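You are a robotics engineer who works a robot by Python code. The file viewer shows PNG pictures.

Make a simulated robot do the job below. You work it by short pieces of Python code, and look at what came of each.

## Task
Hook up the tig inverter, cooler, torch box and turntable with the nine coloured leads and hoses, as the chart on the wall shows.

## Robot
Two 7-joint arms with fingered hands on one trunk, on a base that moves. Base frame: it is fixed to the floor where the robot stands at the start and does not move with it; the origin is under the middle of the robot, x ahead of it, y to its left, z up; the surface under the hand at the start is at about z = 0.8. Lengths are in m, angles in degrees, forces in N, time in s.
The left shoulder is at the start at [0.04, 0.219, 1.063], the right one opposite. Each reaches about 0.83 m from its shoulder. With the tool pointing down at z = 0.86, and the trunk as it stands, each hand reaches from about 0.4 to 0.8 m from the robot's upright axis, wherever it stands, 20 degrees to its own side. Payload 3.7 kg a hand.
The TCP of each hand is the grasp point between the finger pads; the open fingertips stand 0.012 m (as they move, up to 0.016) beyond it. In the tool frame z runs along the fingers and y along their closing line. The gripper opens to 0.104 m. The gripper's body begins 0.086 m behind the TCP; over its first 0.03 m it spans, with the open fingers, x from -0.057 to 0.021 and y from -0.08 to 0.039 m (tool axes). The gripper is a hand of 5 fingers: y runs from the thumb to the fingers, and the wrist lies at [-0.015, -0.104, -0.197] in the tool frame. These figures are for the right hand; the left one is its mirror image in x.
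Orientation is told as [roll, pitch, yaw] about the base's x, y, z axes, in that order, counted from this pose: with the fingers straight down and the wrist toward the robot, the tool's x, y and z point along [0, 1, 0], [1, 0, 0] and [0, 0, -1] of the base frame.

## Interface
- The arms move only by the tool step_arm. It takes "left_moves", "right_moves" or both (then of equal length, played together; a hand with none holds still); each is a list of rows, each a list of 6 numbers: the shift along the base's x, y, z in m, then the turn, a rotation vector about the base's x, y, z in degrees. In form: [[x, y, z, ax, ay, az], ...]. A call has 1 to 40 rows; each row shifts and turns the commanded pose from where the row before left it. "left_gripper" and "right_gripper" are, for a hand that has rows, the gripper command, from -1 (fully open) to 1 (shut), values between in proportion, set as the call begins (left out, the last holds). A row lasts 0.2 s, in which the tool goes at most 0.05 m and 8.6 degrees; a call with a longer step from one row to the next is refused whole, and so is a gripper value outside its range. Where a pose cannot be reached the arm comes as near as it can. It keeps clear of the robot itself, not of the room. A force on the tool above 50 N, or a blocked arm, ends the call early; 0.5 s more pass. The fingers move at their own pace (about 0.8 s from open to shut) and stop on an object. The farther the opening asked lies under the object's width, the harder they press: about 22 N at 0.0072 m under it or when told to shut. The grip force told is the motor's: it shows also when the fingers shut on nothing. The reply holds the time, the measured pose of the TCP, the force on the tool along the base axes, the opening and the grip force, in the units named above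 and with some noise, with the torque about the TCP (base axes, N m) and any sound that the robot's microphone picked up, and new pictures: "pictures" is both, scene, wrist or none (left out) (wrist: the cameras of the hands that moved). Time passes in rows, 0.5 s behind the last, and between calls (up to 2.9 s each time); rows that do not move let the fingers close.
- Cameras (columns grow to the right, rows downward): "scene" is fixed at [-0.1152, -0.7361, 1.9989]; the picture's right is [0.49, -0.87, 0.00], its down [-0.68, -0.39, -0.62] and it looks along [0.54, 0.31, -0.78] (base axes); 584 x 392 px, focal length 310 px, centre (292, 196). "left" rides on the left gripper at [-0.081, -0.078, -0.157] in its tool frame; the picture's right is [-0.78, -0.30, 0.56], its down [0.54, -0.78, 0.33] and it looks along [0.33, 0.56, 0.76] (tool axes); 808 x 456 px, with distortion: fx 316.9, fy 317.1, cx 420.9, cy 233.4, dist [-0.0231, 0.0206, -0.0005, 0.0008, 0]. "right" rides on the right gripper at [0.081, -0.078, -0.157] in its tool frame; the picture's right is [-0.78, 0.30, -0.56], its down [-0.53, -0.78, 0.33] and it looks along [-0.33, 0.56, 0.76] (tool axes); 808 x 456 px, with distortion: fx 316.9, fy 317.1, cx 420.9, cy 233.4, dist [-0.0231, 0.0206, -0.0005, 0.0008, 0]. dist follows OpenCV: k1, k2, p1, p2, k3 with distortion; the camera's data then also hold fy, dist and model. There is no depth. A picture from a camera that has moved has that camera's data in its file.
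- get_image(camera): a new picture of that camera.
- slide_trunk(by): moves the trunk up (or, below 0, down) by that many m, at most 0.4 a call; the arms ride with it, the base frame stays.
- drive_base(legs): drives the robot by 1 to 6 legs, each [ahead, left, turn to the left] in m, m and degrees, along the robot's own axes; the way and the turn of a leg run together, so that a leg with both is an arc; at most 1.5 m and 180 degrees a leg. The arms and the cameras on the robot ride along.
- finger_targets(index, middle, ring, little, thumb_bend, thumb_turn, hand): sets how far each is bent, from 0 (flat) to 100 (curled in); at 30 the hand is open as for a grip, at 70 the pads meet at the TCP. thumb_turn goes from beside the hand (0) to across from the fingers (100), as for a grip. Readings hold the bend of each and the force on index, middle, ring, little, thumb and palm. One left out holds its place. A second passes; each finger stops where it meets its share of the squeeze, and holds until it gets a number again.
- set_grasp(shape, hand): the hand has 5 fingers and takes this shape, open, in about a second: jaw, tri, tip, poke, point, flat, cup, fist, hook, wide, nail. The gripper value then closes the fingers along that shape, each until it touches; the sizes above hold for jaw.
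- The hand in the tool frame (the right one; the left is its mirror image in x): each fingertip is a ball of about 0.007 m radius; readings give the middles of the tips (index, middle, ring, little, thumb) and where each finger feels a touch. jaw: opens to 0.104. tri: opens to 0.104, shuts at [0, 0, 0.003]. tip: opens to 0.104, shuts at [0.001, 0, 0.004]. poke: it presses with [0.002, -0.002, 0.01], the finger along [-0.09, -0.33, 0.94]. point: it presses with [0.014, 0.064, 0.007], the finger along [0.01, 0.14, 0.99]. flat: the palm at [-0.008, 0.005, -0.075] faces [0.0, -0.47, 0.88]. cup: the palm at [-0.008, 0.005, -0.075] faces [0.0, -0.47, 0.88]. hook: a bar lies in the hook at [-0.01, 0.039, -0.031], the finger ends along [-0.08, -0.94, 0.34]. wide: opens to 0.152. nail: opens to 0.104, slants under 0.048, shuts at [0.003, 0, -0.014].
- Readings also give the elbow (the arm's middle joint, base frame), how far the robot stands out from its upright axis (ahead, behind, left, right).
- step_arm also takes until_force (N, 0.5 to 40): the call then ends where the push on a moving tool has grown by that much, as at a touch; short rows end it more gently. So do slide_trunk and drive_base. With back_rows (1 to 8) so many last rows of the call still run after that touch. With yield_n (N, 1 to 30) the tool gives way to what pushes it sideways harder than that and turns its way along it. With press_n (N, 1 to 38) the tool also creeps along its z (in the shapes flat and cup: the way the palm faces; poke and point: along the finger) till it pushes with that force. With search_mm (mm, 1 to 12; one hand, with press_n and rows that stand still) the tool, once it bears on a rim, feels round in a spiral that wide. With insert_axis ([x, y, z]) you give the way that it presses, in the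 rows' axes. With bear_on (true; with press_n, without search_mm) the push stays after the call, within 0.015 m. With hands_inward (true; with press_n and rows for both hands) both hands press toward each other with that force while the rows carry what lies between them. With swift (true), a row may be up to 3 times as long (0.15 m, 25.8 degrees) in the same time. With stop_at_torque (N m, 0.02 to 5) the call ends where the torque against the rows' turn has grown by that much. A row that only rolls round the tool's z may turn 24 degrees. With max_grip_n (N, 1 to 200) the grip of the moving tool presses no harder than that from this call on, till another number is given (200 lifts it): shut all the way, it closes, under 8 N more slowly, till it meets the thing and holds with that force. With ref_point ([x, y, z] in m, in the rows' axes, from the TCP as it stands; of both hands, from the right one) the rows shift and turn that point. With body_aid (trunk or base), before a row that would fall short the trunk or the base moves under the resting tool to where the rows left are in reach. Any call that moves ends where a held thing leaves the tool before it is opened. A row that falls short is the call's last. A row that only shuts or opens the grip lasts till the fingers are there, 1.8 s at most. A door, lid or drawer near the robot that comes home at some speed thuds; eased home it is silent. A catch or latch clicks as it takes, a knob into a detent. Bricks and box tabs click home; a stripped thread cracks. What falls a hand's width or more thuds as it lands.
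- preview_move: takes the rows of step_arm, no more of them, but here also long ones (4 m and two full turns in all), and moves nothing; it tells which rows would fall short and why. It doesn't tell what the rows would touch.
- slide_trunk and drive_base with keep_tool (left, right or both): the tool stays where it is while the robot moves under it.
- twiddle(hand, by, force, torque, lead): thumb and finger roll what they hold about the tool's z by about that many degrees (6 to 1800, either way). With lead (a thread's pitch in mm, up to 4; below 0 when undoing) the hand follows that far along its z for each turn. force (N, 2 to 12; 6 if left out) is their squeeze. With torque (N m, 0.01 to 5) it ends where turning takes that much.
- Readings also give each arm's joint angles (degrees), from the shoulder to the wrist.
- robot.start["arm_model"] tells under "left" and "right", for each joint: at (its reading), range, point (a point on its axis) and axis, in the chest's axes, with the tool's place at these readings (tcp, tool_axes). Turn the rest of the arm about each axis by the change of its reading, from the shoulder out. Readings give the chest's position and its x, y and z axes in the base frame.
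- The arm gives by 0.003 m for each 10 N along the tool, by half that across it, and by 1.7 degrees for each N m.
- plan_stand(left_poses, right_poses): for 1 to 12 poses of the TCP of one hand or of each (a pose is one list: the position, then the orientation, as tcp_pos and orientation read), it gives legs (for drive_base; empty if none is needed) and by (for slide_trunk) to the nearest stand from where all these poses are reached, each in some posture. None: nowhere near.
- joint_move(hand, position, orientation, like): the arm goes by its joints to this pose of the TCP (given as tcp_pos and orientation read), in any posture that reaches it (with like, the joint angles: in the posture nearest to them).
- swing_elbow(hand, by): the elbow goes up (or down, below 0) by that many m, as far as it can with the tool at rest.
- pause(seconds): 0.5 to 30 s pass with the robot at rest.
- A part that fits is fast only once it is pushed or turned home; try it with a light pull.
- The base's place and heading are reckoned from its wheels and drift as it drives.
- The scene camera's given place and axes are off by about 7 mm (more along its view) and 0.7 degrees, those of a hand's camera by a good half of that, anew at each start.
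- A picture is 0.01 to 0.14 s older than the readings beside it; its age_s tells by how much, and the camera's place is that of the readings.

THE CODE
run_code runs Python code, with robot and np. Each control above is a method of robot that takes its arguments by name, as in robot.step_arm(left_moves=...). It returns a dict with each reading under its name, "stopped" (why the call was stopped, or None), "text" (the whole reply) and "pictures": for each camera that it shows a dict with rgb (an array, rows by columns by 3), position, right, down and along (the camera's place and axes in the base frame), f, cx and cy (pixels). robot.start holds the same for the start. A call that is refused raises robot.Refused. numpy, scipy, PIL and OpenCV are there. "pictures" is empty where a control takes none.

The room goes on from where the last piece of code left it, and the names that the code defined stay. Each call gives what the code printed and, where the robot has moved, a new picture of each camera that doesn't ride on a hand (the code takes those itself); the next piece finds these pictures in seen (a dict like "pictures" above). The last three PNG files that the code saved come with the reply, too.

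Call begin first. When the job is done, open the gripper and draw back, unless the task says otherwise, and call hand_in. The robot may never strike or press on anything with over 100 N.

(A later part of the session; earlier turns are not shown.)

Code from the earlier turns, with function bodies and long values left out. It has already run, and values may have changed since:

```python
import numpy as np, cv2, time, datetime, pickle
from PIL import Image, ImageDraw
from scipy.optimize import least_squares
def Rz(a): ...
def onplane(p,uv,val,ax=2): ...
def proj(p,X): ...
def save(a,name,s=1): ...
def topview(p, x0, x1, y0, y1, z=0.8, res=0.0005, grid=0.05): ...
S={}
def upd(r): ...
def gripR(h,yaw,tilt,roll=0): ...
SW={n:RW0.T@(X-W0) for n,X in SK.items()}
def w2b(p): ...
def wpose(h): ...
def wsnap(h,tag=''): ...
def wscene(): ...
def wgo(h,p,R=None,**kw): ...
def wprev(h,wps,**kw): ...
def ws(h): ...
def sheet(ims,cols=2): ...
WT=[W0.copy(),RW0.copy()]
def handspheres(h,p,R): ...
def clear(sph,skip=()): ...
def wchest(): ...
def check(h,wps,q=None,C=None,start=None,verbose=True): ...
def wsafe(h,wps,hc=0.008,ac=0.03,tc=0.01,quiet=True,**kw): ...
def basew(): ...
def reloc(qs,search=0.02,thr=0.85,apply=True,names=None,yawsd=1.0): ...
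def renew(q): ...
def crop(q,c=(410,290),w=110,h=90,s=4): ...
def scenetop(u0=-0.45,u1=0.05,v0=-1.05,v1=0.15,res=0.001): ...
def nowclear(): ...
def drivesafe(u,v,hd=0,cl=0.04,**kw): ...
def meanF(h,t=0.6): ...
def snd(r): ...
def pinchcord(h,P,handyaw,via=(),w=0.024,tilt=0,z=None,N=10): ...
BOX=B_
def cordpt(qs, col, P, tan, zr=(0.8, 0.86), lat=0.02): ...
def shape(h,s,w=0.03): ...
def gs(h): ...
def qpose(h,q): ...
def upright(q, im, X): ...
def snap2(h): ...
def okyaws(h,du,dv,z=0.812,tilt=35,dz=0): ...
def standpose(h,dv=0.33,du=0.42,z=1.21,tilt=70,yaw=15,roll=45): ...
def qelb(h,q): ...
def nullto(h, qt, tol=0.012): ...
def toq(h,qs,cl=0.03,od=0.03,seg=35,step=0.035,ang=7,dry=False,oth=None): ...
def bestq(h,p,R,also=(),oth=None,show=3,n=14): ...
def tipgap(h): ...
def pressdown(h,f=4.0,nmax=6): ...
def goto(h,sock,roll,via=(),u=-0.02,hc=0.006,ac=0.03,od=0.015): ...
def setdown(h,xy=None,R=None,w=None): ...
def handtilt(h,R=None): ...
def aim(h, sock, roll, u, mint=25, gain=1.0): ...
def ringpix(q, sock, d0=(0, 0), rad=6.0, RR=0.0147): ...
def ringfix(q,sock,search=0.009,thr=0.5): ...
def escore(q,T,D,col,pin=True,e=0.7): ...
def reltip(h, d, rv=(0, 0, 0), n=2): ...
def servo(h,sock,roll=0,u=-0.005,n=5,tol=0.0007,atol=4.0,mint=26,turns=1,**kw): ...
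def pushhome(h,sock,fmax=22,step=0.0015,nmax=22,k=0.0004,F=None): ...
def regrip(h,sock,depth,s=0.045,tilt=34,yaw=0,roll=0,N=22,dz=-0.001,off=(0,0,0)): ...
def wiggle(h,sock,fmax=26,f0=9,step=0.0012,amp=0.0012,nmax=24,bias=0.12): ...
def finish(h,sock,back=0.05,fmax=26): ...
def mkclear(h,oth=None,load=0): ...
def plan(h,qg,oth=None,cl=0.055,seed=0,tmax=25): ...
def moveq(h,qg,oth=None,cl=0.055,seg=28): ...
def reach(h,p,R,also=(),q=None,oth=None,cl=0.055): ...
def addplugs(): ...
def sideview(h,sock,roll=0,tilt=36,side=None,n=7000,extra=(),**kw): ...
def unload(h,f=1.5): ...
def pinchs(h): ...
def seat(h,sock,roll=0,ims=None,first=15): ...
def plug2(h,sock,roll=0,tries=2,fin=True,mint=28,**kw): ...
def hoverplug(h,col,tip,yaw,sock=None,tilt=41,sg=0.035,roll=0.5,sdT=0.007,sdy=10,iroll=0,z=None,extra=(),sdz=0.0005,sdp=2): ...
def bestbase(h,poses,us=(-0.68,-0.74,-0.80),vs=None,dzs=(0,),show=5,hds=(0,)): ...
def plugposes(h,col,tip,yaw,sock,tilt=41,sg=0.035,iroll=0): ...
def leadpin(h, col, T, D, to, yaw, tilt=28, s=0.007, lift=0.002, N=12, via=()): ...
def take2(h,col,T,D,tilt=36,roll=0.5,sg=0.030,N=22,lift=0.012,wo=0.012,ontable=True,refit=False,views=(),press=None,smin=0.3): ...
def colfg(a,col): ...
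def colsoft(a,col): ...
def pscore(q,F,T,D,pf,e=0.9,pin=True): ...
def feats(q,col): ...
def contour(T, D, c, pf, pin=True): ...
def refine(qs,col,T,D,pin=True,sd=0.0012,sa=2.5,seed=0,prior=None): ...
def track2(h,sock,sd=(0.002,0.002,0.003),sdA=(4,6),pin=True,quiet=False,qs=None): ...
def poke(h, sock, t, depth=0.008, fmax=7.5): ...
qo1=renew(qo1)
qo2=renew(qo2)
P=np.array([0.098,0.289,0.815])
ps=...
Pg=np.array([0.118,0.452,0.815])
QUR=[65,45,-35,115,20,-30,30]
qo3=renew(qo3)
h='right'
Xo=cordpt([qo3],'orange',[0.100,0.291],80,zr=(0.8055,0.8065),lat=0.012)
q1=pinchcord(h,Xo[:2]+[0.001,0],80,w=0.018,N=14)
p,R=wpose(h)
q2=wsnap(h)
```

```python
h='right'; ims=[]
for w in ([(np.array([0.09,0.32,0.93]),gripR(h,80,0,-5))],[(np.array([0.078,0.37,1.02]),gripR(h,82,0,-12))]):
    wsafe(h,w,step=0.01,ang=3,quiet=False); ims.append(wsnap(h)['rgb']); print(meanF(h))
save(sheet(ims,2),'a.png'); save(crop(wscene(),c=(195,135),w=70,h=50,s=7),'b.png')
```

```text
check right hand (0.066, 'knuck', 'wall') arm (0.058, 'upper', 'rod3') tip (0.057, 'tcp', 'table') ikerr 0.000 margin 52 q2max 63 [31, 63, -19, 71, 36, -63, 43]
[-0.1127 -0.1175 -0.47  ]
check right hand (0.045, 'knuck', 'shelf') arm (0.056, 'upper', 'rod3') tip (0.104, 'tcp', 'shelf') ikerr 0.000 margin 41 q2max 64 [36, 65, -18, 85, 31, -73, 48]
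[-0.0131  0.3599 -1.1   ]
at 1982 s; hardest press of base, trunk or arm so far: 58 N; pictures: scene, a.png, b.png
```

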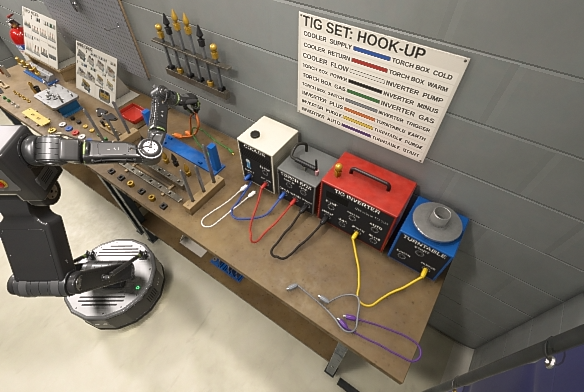

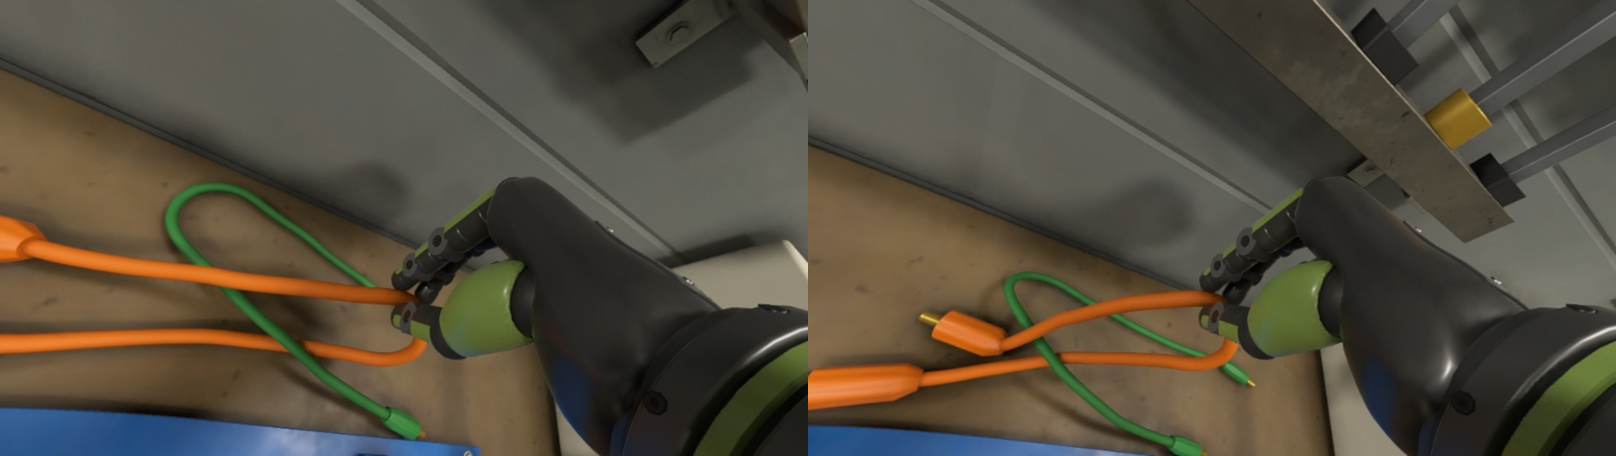

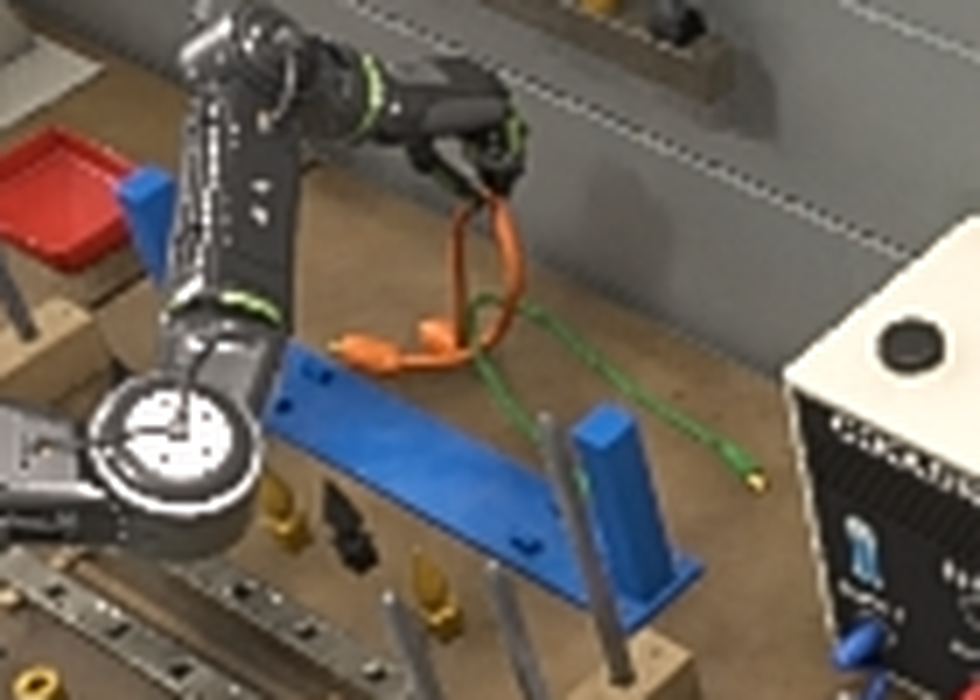

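```python
h='right'; ims=[]
for w in ([(np.array([0.065,0.43,1.10]),gripR(h,82,0,-20))],[(np.array([0.055,0.47,1.17]),gripR(h,82,0,-28))],[(np.array([0.05,0.47,1.25]),gripR(h,82,0,-38))]):
    wsafe(h,w,step=0.008,ang=3,quiet=False); ims.append(crop(wscene(),c=(190,115),w=70,h=60,s=4)); print(meanF(h))
save(sheet(ims,3),'b.png'); save(wsnap(h)['rgb'],'a.png',1.3)
```

```text
check right hand (0.045, 'knuck', 'shelf') arm (0.067, 'upper', 'rod3') tip (0.074, 'tcp', 'shelf') ikerr 0.000 margin 30 q2max 63 [47, 59, -22, 94, 21, -85, 50]
[-0.0188  0.4497 -1.4   ]
check right hand (0.066, 'knuck', 'shelf') arm (0.098, 'upper', 'rod3') tip (0.075, 'tcp', 'shelf') ikerr 0.000 margin 23 q2max 58 [58, 54, -27, 97, 14, -91, 50]
[-0.2852  0.0719 -1.47  ]
check right hand (0.085, 'knuck', 'shelf') arm (0.134, 'upper', 'rod3') tip (0.084, 'tcp', 'shelf') ikerr 0.000 margin 22 q2max 54 [65, 54, -28, 100, 8, -92, 46]
[ 0.0005  0.461  -1.95  ]
at 1995 s; hardest press of base, trunk or arm so far: 58 N; pictures: scene, b.png, a.png
```

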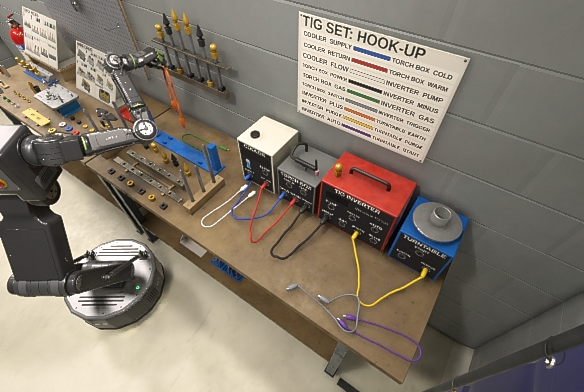

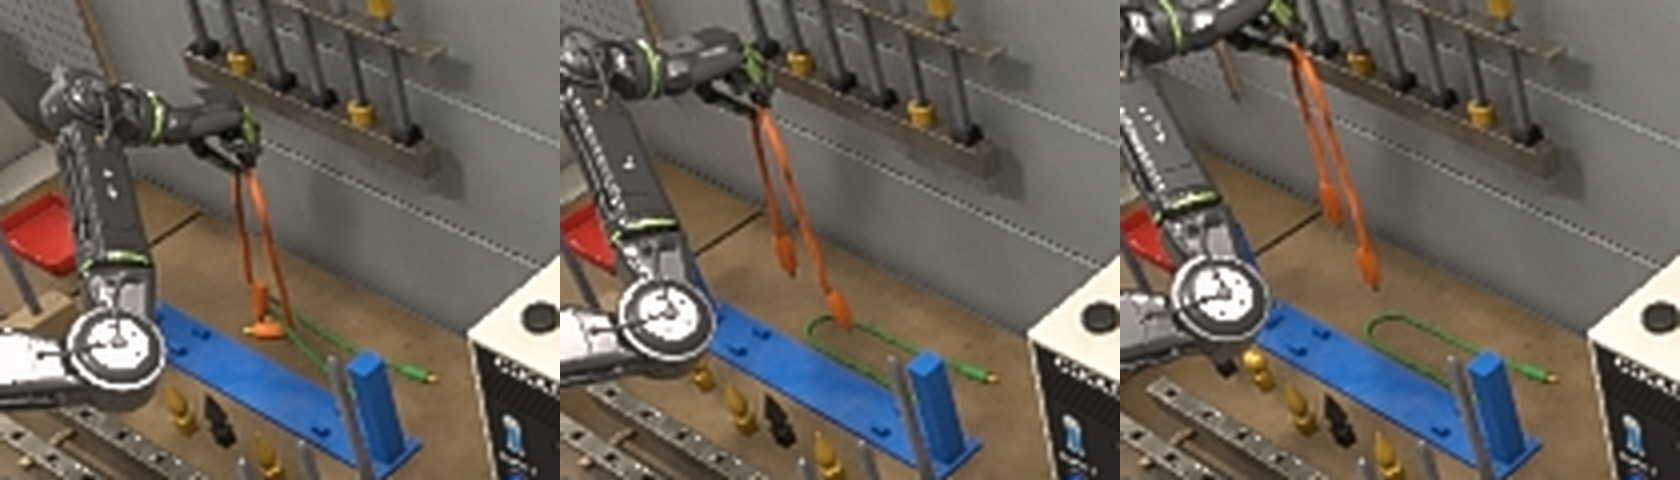

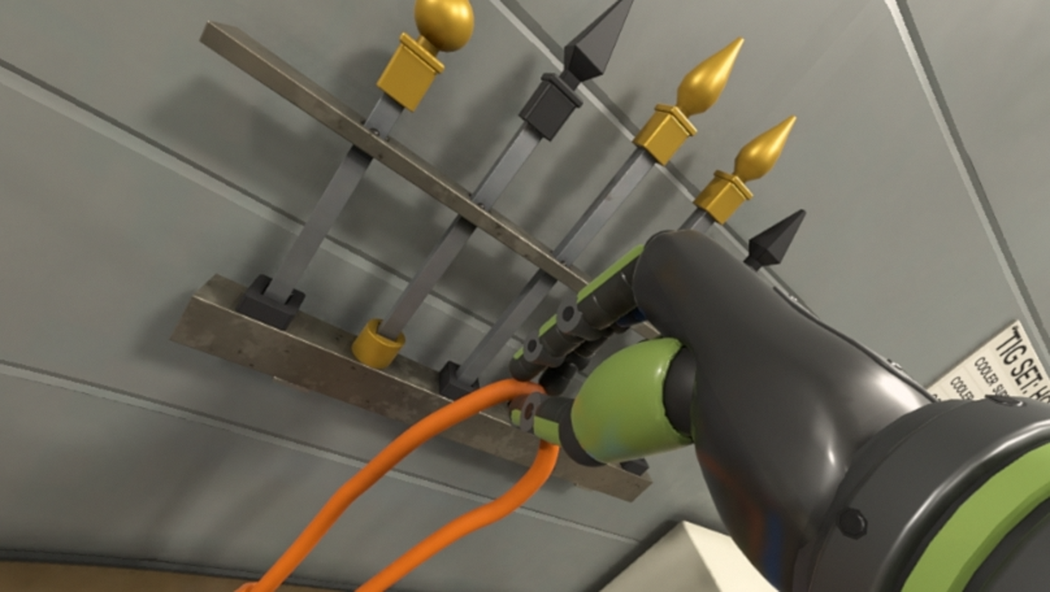

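```python
import datetime,inspect,os
import re,glob
SRC={}
for f in sorted(glob.glob('/workdir/runs/start0/lib*.py'),key=lambda s:int(re.findall(r'lib(\d*)',s)[0] or 0)):
    t=open(f).read()
    for m in re.finditer(r'^def (\w+)\(.*?(?=^\S)',t+'\n#',flags=re.S|re.M):
        pass
    parts=re.split(r'(?m)^(?=def )',t)
    for p_ in parts:
        m=re.match(r'def (\w+)\(',p_)
        if m: SRC[m.group(1)]=(os.path.basename(f),p_)
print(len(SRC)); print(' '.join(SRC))
def src(*ns):
    for n in ns: print('#',SRC[n][0]); print(SRC[n][1].rstrip())
src('dragpath','letgo','pinchcord','drivesafe','reloc','renew','wsafe','wgo','gripR','basew','nowclear')
```

```text
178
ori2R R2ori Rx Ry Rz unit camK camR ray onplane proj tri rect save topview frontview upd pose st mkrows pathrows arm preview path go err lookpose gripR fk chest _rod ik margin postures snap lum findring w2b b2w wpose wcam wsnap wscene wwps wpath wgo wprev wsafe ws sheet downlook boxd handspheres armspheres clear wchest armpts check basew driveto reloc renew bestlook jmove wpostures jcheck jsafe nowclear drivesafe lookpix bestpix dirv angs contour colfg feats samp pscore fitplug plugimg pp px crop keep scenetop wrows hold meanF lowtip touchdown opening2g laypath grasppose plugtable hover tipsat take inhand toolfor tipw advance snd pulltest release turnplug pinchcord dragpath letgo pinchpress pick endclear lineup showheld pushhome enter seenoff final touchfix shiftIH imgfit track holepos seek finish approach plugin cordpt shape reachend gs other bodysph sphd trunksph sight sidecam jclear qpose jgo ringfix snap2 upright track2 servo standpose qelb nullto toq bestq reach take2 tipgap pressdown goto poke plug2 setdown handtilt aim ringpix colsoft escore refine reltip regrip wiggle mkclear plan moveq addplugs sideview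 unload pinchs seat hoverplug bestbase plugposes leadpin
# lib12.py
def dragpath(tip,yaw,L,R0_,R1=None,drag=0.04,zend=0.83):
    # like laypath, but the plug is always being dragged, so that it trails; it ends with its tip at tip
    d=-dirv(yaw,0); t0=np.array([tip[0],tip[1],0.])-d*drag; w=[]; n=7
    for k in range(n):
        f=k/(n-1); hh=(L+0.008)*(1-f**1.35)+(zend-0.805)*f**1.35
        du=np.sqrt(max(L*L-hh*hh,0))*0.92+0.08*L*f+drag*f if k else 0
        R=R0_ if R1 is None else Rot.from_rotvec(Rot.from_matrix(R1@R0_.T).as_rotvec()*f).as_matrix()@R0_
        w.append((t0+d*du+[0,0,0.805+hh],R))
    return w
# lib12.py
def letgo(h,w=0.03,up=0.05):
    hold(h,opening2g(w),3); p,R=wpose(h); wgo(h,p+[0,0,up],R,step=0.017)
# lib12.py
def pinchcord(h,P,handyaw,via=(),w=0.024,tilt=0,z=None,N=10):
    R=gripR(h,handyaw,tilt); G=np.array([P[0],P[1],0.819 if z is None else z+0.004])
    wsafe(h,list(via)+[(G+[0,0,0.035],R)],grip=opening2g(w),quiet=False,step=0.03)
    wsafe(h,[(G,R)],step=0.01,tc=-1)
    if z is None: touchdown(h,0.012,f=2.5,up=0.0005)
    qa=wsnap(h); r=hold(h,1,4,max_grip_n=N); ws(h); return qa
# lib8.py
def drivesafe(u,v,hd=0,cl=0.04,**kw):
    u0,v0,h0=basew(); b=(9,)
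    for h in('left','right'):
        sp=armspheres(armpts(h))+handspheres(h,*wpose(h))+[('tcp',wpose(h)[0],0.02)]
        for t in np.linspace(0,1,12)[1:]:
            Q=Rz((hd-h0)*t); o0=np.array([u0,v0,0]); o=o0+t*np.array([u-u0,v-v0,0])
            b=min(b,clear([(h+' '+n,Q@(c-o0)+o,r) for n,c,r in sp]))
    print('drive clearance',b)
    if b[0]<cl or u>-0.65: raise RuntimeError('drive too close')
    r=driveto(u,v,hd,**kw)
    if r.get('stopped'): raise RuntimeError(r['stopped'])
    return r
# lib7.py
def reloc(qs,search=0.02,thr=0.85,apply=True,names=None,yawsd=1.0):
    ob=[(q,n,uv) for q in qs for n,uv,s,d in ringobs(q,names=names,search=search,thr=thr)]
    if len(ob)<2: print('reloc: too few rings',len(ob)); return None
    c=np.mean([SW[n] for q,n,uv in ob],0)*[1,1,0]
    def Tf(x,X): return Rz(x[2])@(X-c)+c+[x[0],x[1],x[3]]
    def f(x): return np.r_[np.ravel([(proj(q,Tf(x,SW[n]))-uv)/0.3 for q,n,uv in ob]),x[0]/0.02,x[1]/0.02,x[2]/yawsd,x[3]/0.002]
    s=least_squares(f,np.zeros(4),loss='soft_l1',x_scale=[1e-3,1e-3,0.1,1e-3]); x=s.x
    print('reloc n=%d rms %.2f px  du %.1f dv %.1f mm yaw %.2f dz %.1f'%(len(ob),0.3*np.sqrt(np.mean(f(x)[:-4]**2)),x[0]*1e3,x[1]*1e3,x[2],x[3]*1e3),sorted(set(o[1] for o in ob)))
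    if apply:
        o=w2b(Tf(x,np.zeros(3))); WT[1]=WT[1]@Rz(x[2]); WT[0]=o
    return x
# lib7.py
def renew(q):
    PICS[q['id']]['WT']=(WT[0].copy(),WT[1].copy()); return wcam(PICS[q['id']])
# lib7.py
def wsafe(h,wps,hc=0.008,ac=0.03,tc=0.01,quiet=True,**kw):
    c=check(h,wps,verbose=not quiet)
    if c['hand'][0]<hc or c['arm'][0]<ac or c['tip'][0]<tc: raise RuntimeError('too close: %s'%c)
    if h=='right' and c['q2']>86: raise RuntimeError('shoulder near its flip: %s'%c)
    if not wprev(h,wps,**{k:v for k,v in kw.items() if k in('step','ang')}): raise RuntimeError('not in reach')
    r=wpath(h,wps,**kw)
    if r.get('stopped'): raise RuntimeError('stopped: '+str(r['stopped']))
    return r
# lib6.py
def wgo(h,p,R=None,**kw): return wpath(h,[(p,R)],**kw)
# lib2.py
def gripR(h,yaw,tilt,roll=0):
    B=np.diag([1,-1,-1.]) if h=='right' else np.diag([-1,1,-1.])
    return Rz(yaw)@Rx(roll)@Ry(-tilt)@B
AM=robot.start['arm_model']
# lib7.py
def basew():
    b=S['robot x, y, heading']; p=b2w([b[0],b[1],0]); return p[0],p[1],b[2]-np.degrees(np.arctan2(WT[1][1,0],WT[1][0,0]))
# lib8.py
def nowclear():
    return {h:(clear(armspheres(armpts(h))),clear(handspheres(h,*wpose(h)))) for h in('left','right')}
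at 1995 s; hardest press of base, trunk or arm so far: 58 N; pictures: none, as the robot has not moved
```

```python
src('plug2','seat','poke','goto','sideview','hoverplug','bestbase','plugposes','moveq','addplugs','scenetop','wscene','setdown')
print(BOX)
```

```text
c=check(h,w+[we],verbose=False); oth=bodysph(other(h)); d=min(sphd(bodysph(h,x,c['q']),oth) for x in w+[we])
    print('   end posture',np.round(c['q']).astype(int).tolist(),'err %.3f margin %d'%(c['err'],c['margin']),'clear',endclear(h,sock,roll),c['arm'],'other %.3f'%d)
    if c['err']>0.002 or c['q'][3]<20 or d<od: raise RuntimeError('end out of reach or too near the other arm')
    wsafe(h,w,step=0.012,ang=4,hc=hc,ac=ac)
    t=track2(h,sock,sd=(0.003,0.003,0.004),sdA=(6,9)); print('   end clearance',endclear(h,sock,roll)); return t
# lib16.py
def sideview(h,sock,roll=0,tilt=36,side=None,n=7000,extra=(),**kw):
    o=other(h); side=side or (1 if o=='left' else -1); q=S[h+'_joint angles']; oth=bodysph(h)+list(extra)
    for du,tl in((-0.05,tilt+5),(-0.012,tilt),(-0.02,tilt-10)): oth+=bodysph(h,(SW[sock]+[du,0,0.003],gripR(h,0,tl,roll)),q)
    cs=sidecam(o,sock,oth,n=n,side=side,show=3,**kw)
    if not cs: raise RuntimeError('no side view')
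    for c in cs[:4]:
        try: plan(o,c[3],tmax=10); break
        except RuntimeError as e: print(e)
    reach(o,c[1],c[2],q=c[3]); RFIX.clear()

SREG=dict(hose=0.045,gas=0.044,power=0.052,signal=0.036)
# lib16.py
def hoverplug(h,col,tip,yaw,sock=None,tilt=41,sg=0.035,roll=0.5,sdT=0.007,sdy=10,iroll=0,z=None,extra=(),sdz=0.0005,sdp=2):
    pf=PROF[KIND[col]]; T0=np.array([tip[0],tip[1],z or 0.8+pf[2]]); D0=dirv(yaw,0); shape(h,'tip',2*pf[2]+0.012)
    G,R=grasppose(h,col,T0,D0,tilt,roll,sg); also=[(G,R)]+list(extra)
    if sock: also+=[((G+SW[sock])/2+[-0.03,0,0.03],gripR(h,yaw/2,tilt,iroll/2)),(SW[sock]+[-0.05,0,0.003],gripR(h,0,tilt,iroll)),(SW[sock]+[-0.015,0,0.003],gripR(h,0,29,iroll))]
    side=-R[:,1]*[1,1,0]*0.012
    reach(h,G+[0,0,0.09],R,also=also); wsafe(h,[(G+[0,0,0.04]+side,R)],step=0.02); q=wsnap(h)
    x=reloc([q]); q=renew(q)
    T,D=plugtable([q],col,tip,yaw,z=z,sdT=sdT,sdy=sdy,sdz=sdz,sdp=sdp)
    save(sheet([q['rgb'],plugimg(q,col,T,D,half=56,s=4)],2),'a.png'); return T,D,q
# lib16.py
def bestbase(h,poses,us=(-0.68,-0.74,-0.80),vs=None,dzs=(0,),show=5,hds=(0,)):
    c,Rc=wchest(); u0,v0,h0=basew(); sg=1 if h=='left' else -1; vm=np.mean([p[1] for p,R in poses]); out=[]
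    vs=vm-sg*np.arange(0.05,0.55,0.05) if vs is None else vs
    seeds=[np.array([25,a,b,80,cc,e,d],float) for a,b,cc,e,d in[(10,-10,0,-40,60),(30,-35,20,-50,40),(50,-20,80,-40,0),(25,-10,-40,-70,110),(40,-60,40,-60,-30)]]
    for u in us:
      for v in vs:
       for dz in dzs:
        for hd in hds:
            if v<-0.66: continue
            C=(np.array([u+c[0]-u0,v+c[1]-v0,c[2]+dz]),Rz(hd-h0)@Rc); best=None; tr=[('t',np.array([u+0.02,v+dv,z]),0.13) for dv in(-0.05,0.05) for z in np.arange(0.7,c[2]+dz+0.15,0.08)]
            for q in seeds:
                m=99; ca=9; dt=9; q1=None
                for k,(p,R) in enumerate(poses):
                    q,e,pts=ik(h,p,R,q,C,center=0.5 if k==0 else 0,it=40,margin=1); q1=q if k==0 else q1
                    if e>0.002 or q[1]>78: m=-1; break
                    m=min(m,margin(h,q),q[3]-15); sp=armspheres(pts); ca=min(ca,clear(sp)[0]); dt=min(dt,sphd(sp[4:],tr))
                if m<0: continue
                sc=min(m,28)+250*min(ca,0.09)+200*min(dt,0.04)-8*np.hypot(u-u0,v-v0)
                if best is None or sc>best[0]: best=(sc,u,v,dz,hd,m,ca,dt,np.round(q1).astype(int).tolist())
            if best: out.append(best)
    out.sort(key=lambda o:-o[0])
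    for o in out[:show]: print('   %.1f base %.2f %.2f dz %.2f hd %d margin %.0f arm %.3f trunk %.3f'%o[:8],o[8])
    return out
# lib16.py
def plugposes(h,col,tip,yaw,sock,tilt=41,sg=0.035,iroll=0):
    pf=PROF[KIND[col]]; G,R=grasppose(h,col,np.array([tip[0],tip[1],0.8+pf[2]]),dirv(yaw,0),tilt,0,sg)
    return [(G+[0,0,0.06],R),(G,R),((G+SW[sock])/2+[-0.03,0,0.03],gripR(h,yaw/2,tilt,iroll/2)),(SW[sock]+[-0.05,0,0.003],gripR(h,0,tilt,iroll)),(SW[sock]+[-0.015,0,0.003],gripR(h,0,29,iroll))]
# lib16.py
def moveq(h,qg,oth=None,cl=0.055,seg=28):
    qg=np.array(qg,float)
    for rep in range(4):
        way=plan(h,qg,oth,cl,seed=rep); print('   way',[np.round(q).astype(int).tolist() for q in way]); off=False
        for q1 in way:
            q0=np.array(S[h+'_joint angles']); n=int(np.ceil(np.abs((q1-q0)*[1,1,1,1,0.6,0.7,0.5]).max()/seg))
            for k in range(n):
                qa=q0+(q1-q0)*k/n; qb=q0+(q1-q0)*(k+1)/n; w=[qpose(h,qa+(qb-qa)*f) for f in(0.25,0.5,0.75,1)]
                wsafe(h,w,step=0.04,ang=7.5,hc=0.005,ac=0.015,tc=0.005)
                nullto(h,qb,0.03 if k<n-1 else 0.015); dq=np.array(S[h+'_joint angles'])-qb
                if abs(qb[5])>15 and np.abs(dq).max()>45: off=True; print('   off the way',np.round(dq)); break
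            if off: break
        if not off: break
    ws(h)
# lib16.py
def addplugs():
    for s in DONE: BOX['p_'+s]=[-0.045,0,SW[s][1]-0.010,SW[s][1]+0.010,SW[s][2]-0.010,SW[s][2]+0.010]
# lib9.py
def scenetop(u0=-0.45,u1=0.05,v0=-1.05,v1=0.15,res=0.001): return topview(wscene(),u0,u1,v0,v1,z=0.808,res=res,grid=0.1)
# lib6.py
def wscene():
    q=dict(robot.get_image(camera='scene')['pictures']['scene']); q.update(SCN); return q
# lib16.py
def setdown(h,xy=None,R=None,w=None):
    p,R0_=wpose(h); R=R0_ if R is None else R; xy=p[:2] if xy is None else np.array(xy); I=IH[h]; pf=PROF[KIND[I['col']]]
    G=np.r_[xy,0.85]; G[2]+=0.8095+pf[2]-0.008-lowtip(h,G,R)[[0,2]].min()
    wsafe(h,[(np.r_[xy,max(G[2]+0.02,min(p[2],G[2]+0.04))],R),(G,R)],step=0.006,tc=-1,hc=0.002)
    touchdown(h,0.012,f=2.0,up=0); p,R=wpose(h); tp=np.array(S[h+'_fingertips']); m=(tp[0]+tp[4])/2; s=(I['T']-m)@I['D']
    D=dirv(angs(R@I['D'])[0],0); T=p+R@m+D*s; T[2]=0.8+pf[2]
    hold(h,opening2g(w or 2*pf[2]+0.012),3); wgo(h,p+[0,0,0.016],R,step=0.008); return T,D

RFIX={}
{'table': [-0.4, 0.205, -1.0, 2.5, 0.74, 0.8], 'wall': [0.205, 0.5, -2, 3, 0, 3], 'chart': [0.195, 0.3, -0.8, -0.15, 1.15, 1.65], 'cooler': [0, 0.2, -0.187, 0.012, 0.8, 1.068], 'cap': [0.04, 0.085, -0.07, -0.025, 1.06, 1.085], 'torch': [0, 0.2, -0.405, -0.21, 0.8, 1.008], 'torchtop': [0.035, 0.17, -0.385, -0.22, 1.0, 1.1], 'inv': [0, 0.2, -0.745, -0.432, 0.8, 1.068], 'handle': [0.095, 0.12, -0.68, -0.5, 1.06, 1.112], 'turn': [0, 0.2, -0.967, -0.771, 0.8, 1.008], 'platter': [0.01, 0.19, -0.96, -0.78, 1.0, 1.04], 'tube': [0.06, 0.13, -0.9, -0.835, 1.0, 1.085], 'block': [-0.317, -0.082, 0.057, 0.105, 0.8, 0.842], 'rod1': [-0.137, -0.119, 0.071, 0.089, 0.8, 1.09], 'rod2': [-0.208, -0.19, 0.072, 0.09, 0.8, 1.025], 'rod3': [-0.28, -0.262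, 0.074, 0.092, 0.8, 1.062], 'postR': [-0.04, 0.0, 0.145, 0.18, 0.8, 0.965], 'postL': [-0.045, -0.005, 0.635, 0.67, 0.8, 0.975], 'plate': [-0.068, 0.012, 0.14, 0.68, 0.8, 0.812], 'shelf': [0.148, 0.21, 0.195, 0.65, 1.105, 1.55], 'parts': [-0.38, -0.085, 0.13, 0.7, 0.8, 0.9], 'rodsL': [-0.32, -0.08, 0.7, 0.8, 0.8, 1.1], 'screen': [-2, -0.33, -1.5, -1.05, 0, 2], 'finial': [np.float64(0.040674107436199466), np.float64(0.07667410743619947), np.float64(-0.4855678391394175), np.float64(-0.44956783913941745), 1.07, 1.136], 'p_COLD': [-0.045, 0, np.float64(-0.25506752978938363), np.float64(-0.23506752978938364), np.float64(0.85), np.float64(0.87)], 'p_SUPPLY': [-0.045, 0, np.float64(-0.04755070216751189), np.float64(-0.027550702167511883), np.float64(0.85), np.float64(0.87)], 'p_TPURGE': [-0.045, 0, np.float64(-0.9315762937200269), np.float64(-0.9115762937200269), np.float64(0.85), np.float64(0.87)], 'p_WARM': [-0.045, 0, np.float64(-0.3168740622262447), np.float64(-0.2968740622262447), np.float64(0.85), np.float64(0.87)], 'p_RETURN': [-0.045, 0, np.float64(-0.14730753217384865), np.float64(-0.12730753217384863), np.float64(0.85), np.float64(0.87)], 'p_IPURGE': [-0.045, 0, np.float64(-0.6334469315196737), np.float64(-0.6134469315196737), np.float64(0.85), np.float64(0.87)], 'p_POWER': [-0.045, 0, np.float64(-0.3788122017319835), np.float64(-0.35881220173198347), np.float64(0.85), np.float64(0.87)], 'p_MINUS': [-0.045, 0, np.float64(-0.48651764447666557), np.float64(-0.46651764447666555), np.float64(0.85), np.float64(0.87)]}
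at 1995 s; hardest press of base, trunk or arm so far: 58 N; pictures: none, as the robot has not moved
```

```python
q=wscene(); save(crop(q['rgb'],0,0,584,392,2) if False else q['rgb'],'a.png')
qh=wsnap('right'); save(qh['rgb'],'b.png')
src('crop','save','topview','cordpt','sheet','shape','hold','arm','wrows','wpath','check','driveto')
print(basew(),wpose('right')[0],wchest())
```

```text
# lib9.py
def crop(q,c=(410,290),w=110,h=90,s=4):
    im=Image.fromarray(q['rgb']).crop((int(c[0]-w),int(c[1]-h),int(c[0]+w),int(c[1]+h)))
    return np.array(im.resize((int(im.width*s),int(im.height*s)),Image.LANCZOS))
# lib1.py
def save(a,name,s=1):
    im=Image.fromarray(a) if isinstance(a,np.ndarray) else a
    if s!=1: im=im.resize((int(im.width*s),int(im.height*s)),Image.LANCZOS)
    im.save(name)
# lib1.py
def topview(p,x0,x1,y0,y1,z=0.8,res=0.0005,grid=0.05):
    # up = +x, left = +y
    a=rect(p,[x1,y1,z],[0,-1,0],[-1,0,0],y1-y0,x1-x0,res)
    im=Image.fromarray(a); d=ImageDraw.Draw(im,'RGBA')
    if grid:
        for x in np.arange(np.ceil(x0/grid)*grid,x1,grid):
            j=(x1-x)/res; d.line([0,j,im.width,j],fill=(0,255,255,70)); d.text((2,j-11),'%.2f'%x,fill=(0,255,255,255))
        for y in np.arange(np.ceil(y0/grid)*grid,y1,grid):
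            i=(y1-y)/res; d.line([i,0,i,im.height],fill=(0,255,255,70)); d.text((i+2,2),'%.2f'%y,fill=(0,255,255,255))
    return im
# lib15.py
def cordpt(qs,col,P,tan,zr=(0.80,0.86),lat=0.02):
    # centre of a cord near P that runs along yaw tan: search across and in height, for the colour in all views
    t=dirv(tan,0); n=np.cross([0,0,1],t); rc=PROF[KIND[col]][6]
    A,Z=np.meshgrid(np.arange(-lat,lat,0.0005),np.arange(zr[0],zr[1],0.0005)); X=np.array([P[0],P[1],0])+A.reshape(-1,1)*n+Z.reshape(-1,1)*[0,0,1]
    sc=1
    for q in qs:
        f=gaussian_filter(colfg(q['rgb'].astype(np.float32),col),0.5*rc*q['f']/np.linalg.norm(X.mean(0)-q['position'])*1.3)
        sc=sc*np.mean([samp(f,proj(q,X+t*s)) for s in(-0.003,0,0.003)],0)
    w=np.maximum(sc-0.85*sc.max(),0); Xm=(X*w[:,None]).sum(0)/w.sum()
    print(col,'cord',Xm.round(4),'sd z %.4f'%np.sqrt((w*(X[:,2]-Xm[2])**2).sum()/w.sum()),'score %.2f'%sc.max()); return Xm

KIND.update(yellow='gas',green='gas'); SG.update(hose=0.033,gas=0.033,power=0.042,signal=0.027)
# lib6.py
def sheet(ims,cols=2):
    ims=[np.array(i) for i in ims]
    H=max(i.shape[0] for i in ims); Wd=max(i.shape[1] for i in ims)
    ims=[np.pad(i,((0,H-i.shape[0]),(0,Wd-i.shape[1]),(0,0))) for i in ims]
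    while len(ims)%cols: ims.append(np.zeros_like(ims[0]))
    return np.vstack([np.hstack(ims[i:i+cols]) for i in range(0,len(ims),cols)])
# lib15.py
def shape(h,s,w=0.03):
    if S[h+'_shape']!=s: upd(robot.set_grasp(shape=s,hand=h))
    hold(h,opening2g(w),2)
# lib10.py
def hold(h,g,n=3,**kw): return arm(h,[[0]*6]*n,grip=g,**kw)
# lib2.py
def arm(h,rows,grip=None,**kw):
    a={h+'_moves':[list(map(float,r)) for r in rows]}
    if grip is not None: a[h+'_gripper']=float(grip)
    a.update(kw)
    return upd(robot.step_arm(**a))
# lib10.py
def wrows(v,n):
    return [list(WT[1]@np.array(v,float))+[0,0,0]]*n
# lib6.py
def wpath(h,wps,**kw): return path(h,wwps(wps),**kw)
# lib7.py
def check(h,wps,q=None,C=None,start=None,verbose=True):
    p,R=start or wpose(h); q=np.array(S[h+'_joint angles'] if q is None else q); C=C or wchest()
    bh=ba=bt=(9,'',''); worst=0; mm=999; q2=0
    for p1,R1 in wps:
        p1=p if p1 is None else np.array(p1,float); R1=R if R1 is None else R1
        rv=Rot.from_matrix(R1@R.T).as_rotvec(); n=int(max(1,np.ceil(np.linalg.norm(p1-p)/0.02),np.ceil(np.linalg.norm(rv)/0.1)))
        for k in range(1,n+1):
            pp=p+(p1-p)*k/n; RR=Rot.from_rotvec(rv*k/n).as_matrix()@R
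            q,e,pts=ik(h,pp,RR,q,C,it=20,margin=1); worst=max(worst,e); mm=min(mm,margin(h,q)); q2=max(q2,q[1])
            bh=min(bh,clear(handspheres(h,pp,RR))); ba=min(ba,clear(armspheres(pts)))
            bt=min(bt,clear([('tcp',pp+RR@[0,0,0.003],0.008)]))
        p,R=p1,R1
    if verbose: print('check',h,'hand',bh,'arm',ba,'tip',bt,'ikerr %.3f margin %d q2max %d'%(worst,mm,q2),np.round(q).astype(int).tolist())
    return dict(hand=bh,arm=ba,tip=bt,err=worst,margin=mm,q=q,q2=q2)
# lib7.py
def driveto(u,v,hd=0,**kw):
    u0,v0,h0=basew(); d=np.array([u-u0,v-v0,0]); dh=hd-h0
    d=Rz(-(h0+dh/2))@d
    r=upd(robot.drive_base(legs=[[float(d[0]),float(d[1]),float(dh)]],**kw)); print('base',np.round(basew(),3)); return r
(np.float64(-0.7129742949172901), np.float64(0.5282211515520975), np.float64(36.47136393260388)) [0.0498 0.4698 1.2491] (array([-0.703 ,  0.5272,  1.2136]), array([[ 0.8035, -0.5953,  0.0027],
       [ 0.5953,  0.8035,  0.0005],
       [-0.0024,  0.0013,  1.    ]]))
at 1999 s; hardest press of base, trunk or arm so far: 58 N; pictures: scene, a.png, b.png
```

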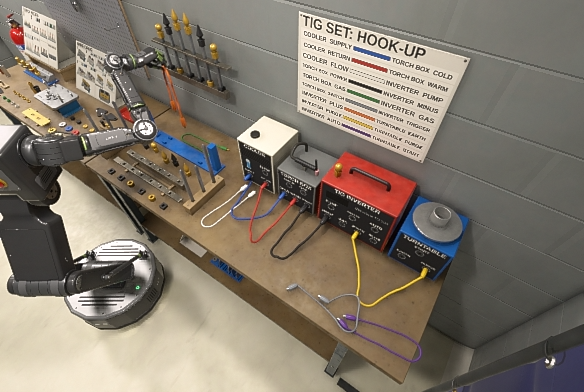

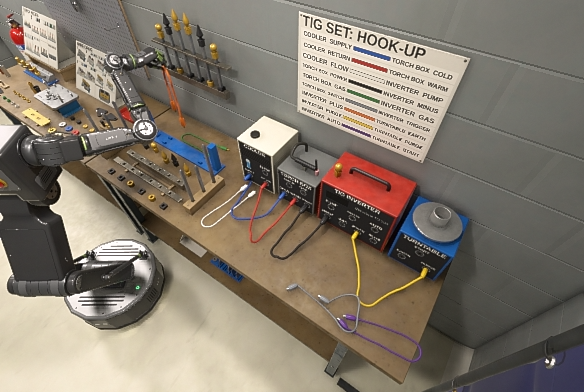

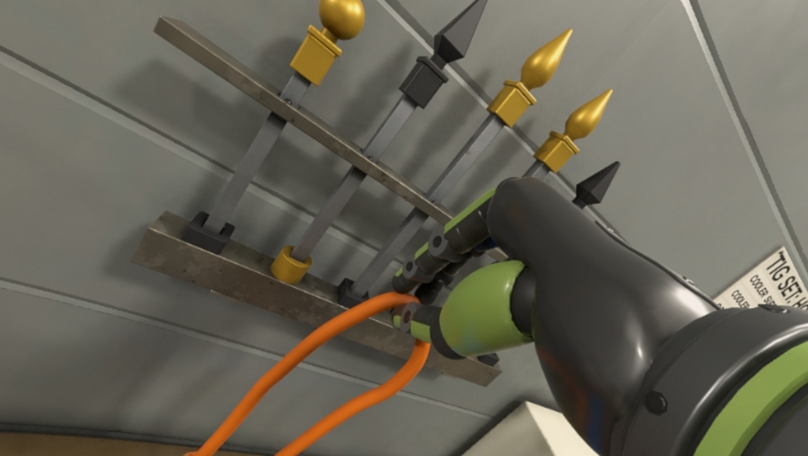

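```python
h='right'; p,R=wpose(h)
w=[(np.array([0.02,0.47,1.37]),R),(np.array([-0.15,0.46,1.38]),gripR(h,95,0,-36)),(np.array([-0.27,0.46,1.38]),gripR(h,105,0,-35))]
c=check(h,w); print(c['q'])
print(wprev(h,w))
```

```text
check right hand (0.102, 'knuck', 'shelf') arm (0.153, 'upper', 'rod3') tip (0.093, 'tcp', 'shelf') ikerr 0.000 margin 1 q2max 69 [152, 69, -77, 133, 81, -114, 68]
[ 151.7864   68.8562  -76.5845  132.998    81.3384 -114.       68.3046]
True
at 2002 s; hardest press of base, trunk or arm so far: 58 N; pictures: scene
```

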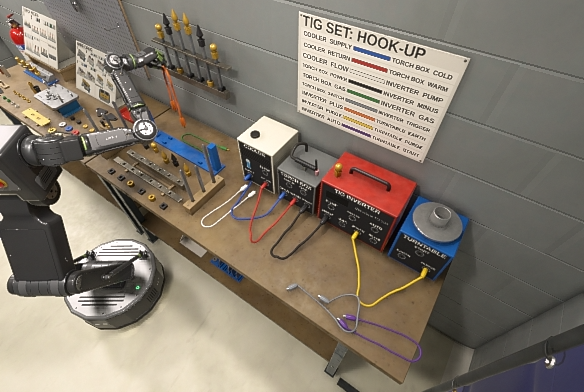

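```python
r=upd(robot.slide_trunk(by=0.14)); print(r['stopped'],wpose('right')[0],wchest()[0]); print(r['text'][:600])
```

```text
None [0.0503 0.4686 1.2718] [-0.7019  0.5285  1.2331]
clock: 2006.2
left_tcp_pos: [0.2812, 0.9955, 1.4685]
left_orientation: [158.7, -48.9, -126.0]
left_ft_force: [0.0, -0.5, -0.5]
left_ft_torque: [0.02, 0.01, 0.0]
left_opening: 0.0264
left_finger_force: 0.0
left_shape: tip
left_bend: [59.0, 93.0, 95.0, 96.0, 59.0, 100.0]
left_finger forces: [0.0, 0.0, 0.0, 0.0, 0.1, 0.0]
left_fingertips: [[0.0004, 0.0207, 0.0034], [0.0089, -0.0044, -0.0476], [0.0249, -0.0066, -0.0562], [0.0363, -0.0075, -0.0617], [-0.0004, -0.0217, 0.0027]]
left_joint angles: [37.6, 13.6, -4.8, 128.9, -10.0, -0.3, 9.8]
left_elbow: [0.0597, 0.992, 1.0019]
right_tcp_pos: [0.7635,
at 2006 s; hardest press of base, trunk or arm so far: 58 N; pictures: scene
```

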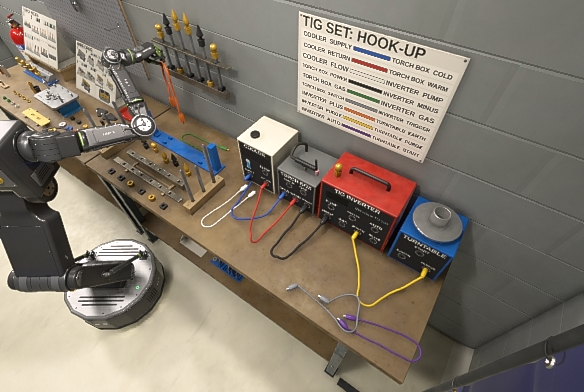

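```python
h='right'; p,R=wpose(h)
w=[(np.array([0.03,0.46,1.33]),gripR(h,82,0,-42))]
c=check(h,w); print(c['q'].round())
wsafe(h,w,step=0.02); ws(h)
u,v,hd=basew(); drivesafe(-1.15,v,hd); ws(h); print(S['how far the robot stands out'] if 'how far the robot stands out' in S else [k for k in S if 'out' in k])
```

```text
check right hand (0.104, 'knuck', 'shelf') arm (0.156, 'upper', 'rod3') tip (0.093, 'tcp', 'shelf') ikerr 0.000 margin 19 q2max 54 [72, 55, -28, 103, 9, -95, 42]
[ 72.  55. -28. 103.   9. -95.  42.]
right w [0.0279 0.4601 1.3307] F [ 1.2 -0.5 -1.1] T [-0.04, -0.01, -0.04] open 0.0 ff [0.1, 0.0, 0.0, 0.0, 0.0, 0.0] q [72, 54, -28, 103, 8, -96, 42] elb [-0.242  0.287  1.19 ]
drive clearance (0.14, 'right tcp', 'shelf')
base [-1.141  0.526 36.171]
right w [-0.4091  0.4549  1.3302] F [ 0.   1.3 -1.7] T [-0.02, 0.04, 0.0] open 0.0 ff [0.0, 0.0, 0.1, 0.0, 0.0, 0.0] q [72, 54, -28, 103, 8, -96, 42] elb [-0.677  0.283  1.192]
['stands out', "right joints allow a turn about the tool's z of", "left joints allow a turn about the tool's z of", 'right hand out of reach, approached as far as the arm can', 'left hand out of reach, approached as far as the arm can']
at 2013 s; hardest press of base, trunk or arm so far: 58 N; pictures: scene
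```

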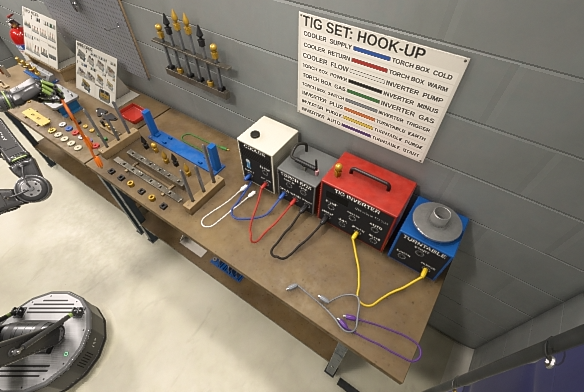

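```python
drivesafe(-1.13,0.35,0); ws(h); u,v,hd=basew()
w=[(np.array([u+0.60,v-0.33,1.30]),gripR(h,52,0,-38))]
c=check(h,w); print(c['q'].round())
wsafe(h,w,step=0.025); ws(h)
qh=wsnap('right'); save(qh['rgb'],'b.png')
```

```text
drive clearance (0.309, 'right tcp', 'rod3')
base [-1.125  0.348 -0.129]
right w [-0.5816 -0.1461  1.3291] F [-0.3 -0.5 -1.1] T [-0.02, 0.02, 0.02] open 0.0 ff [0.0, 0.1, 0.0, 0.1, 0.1, 0.1] q [72, 54, -28, 103, 8, -96, 42] elb [-0.903 -0.121  1.19 ]
check right hand (0.369, 'thumb', 'rod3') arm (0.471, 'fore', 'rod3') tip (0.336, 'tcp', 'rod3') ikerr 0.000 margin 10 q2max 52 [77, 34, -39, 100, 1, -105, 47]
[  77.   34.  -39.  100.    1. -105.   47.]
right w [-0.5213  0.0217  1.3002] F [ 0.2  0.2 -0.8] T [0.01, 0.01, -0.02] open 0.0 ff [0.1, 0.0, 0.0, 0.0, 0.0, 0.1] q [77, 33, -38, 100, 0, -105, 47] elb [-0.822 -0.033  1.187]
at 2023 s; hardest press of base, trunk or arm so far: 58 N; pictures: scene, b.png
```

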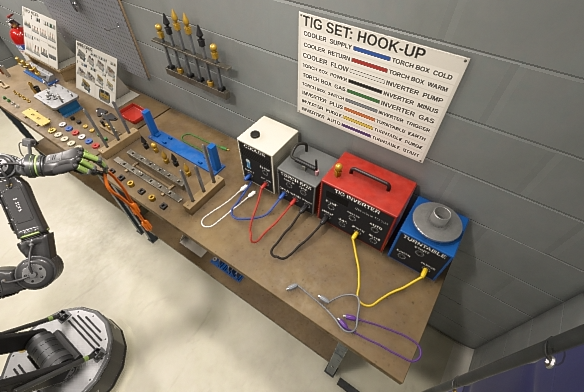

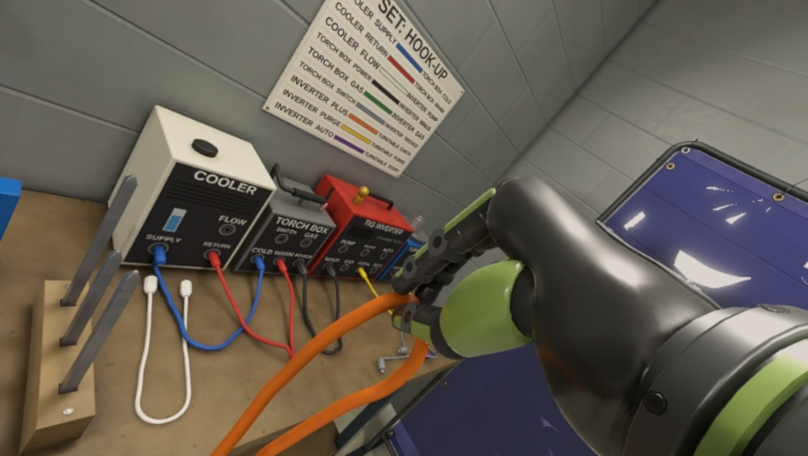

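```python
drivesafe(-1.10,-0.36,0); drivesafe(-0.86,-0.36,0); ws(h)
qh=wsnap('right'); src('ringobs')
def showsock(q,s=1):
    im=Image.fromarray(q['rgb']); d=ImageDraw.Draw(im)
    for n,P in SW.items():
        uv=proj(q,P); d.ellipse([uv[0]-2,uv[1]-2,uv[0]+2,uv[1]+2],outline=(0,255,255))
    return im
save(showsock(qh),'b.png',1.5)
x=reloc([qh],search=0.04,apply=False)
```

```text
drive clearance (0.246, 'right upper', 'screen')
base [-1.108 -0.366  0.771]
drive clearance (0.226, 'left upper', 'table')
base [-0.853 -0.359 -0.029]
right w [-0.244  -0.6848  1.3   ] F [ 0.6 -0.5 -1.6] T [-0.01, -0.01, -0.02] open 0.0 ff [0.0, 0.0, 0.0, 0.1, 0.0, 0.0] q [77, 33, -38, 100, 0, -105, 47] elb [-0.543 -0.738  1.189]
Traceback (most recent call last):
  File "code220", line 2, in <module>
    qh=wsnap('right'); src('ringobs')
                       ~~~^^^^^^^^^^^
  File "code213", line 14, in src
    for n in ns: print('#',SRC[n][0]); print(SRC[n][1].rstrip())
                           ~~~^^^
KeyError: 'ringobs'
at 2035 s; hardest press of base, trunk or arm so far: 58 N; pictures: scene
```

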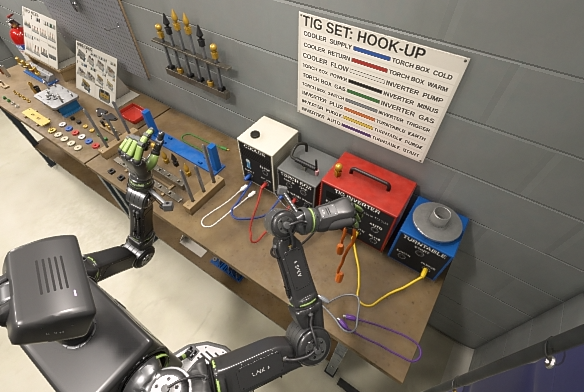

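```python
def showsock(q,s=1):
    im=Image.fromarray(q['rgb']); d=ImageDraw.Draw(im)
    for n,P in SW.items():
        uv=proj(q,P); d.ellipse([uv[0]-2,uv[1]-2,uv[0]+2,uv[1]+2],outline=(0,255,255))
    return im
save(showsock(qh),'b.png',1.5)
x=reloc([qh],search=0.04,apply=False)
```

```text
reloc: too few rings 0
at 2035 s; hardest press of base, trunk or arm so far: 58 N; pictures: b.png
```

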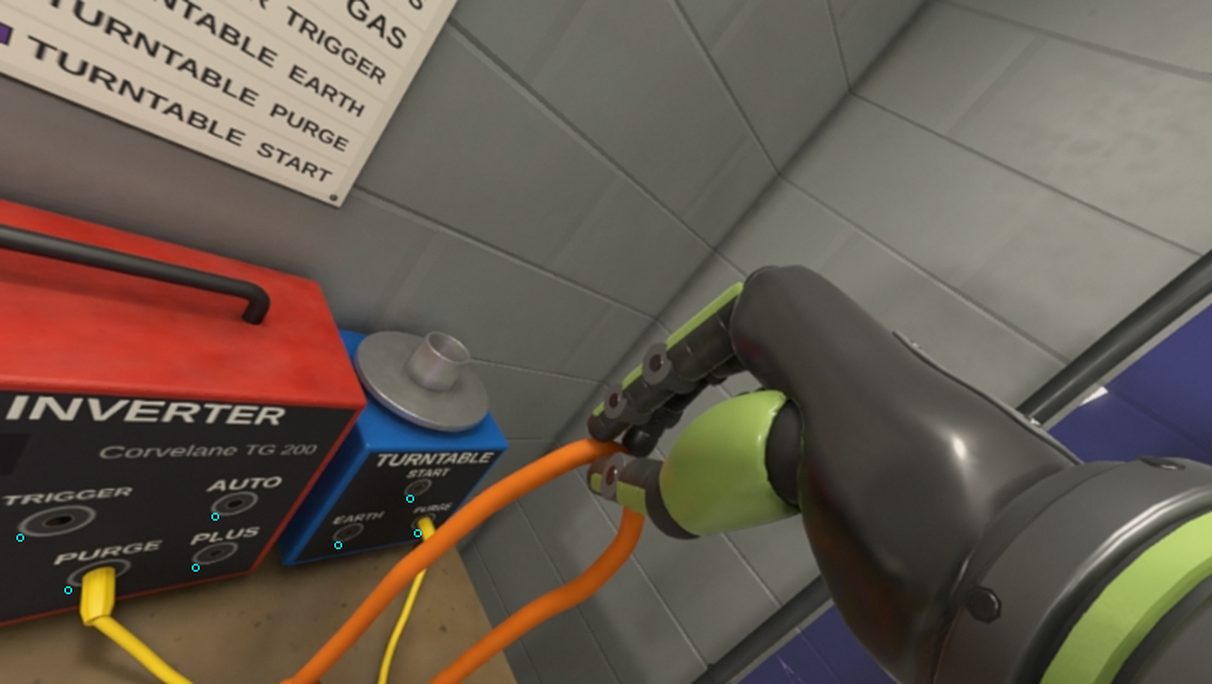

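```python
def manloc(q,pts,sc=1.0,yawsd=1.0):
    c=np.mean([SW[n] for n in pts],0)*[1,1,0]
    def Tf(x,X): return Rz(x[2])@(X-c)+c+[x[0],x[1],x[3]]
    def f(x): return np.r_[np.ravel([(proj(q,Tf(x,SW[n]))-np.array(uv)/sc)/1.0 for n,uv in pts.items()]),x[0]/0.05,x[1]/0.05,x[2]/yawsd,x[3]/0.002]
    x=least_squares(f,np.zeros(4),x_scale=[1e-3,1e-3,0.1,1e-3]).x; print('manloc',x,np.abs(f(x)[:-4]).max())
    o=w2b(Tf(x,np.zeros(3))); WT[1]=WT[1]@Rz(x[2]); WT[0]=o
manloc(qh,dict(TRIGGER=(57,521),AUTO=(234,503),PLUS=(215,552),EARTH=(348,532),START=(418,487),IPURGE=(100,574)),1.5)
qh=renew(qh); x=reloc([qh],search=0.01,thr=0.7); qh=renew(qh); print(basew()); ws('right')
save(showsock(qh),'b.png',1.2)
save(scenetop(),'a.png')
```

```text
manloc [ 0.0128 -0.0143  1.2558  0.0007] 0.9505750377803679
reloc: too few rings 0
(np.float64(-0.857092357269624), np.float64(-0.326052247886042), np.float64(-1.2844612674163942))
right w [-0.2562 -0.6651  1.2996] F [-0.   0.3 -1.1] T [0.01, -0.02, -0.02] open 0.0 ff [0.1, 0.0, 0.0, 0.1, 0.0, 0.0] q [77, 33, -38, 100, 0, -105, 47] elb [-0.556 -0.712  1.188]
at 2038 s; hardest press of base, trunk or arm so far: 58 N; pictures: b.png, a.png
```

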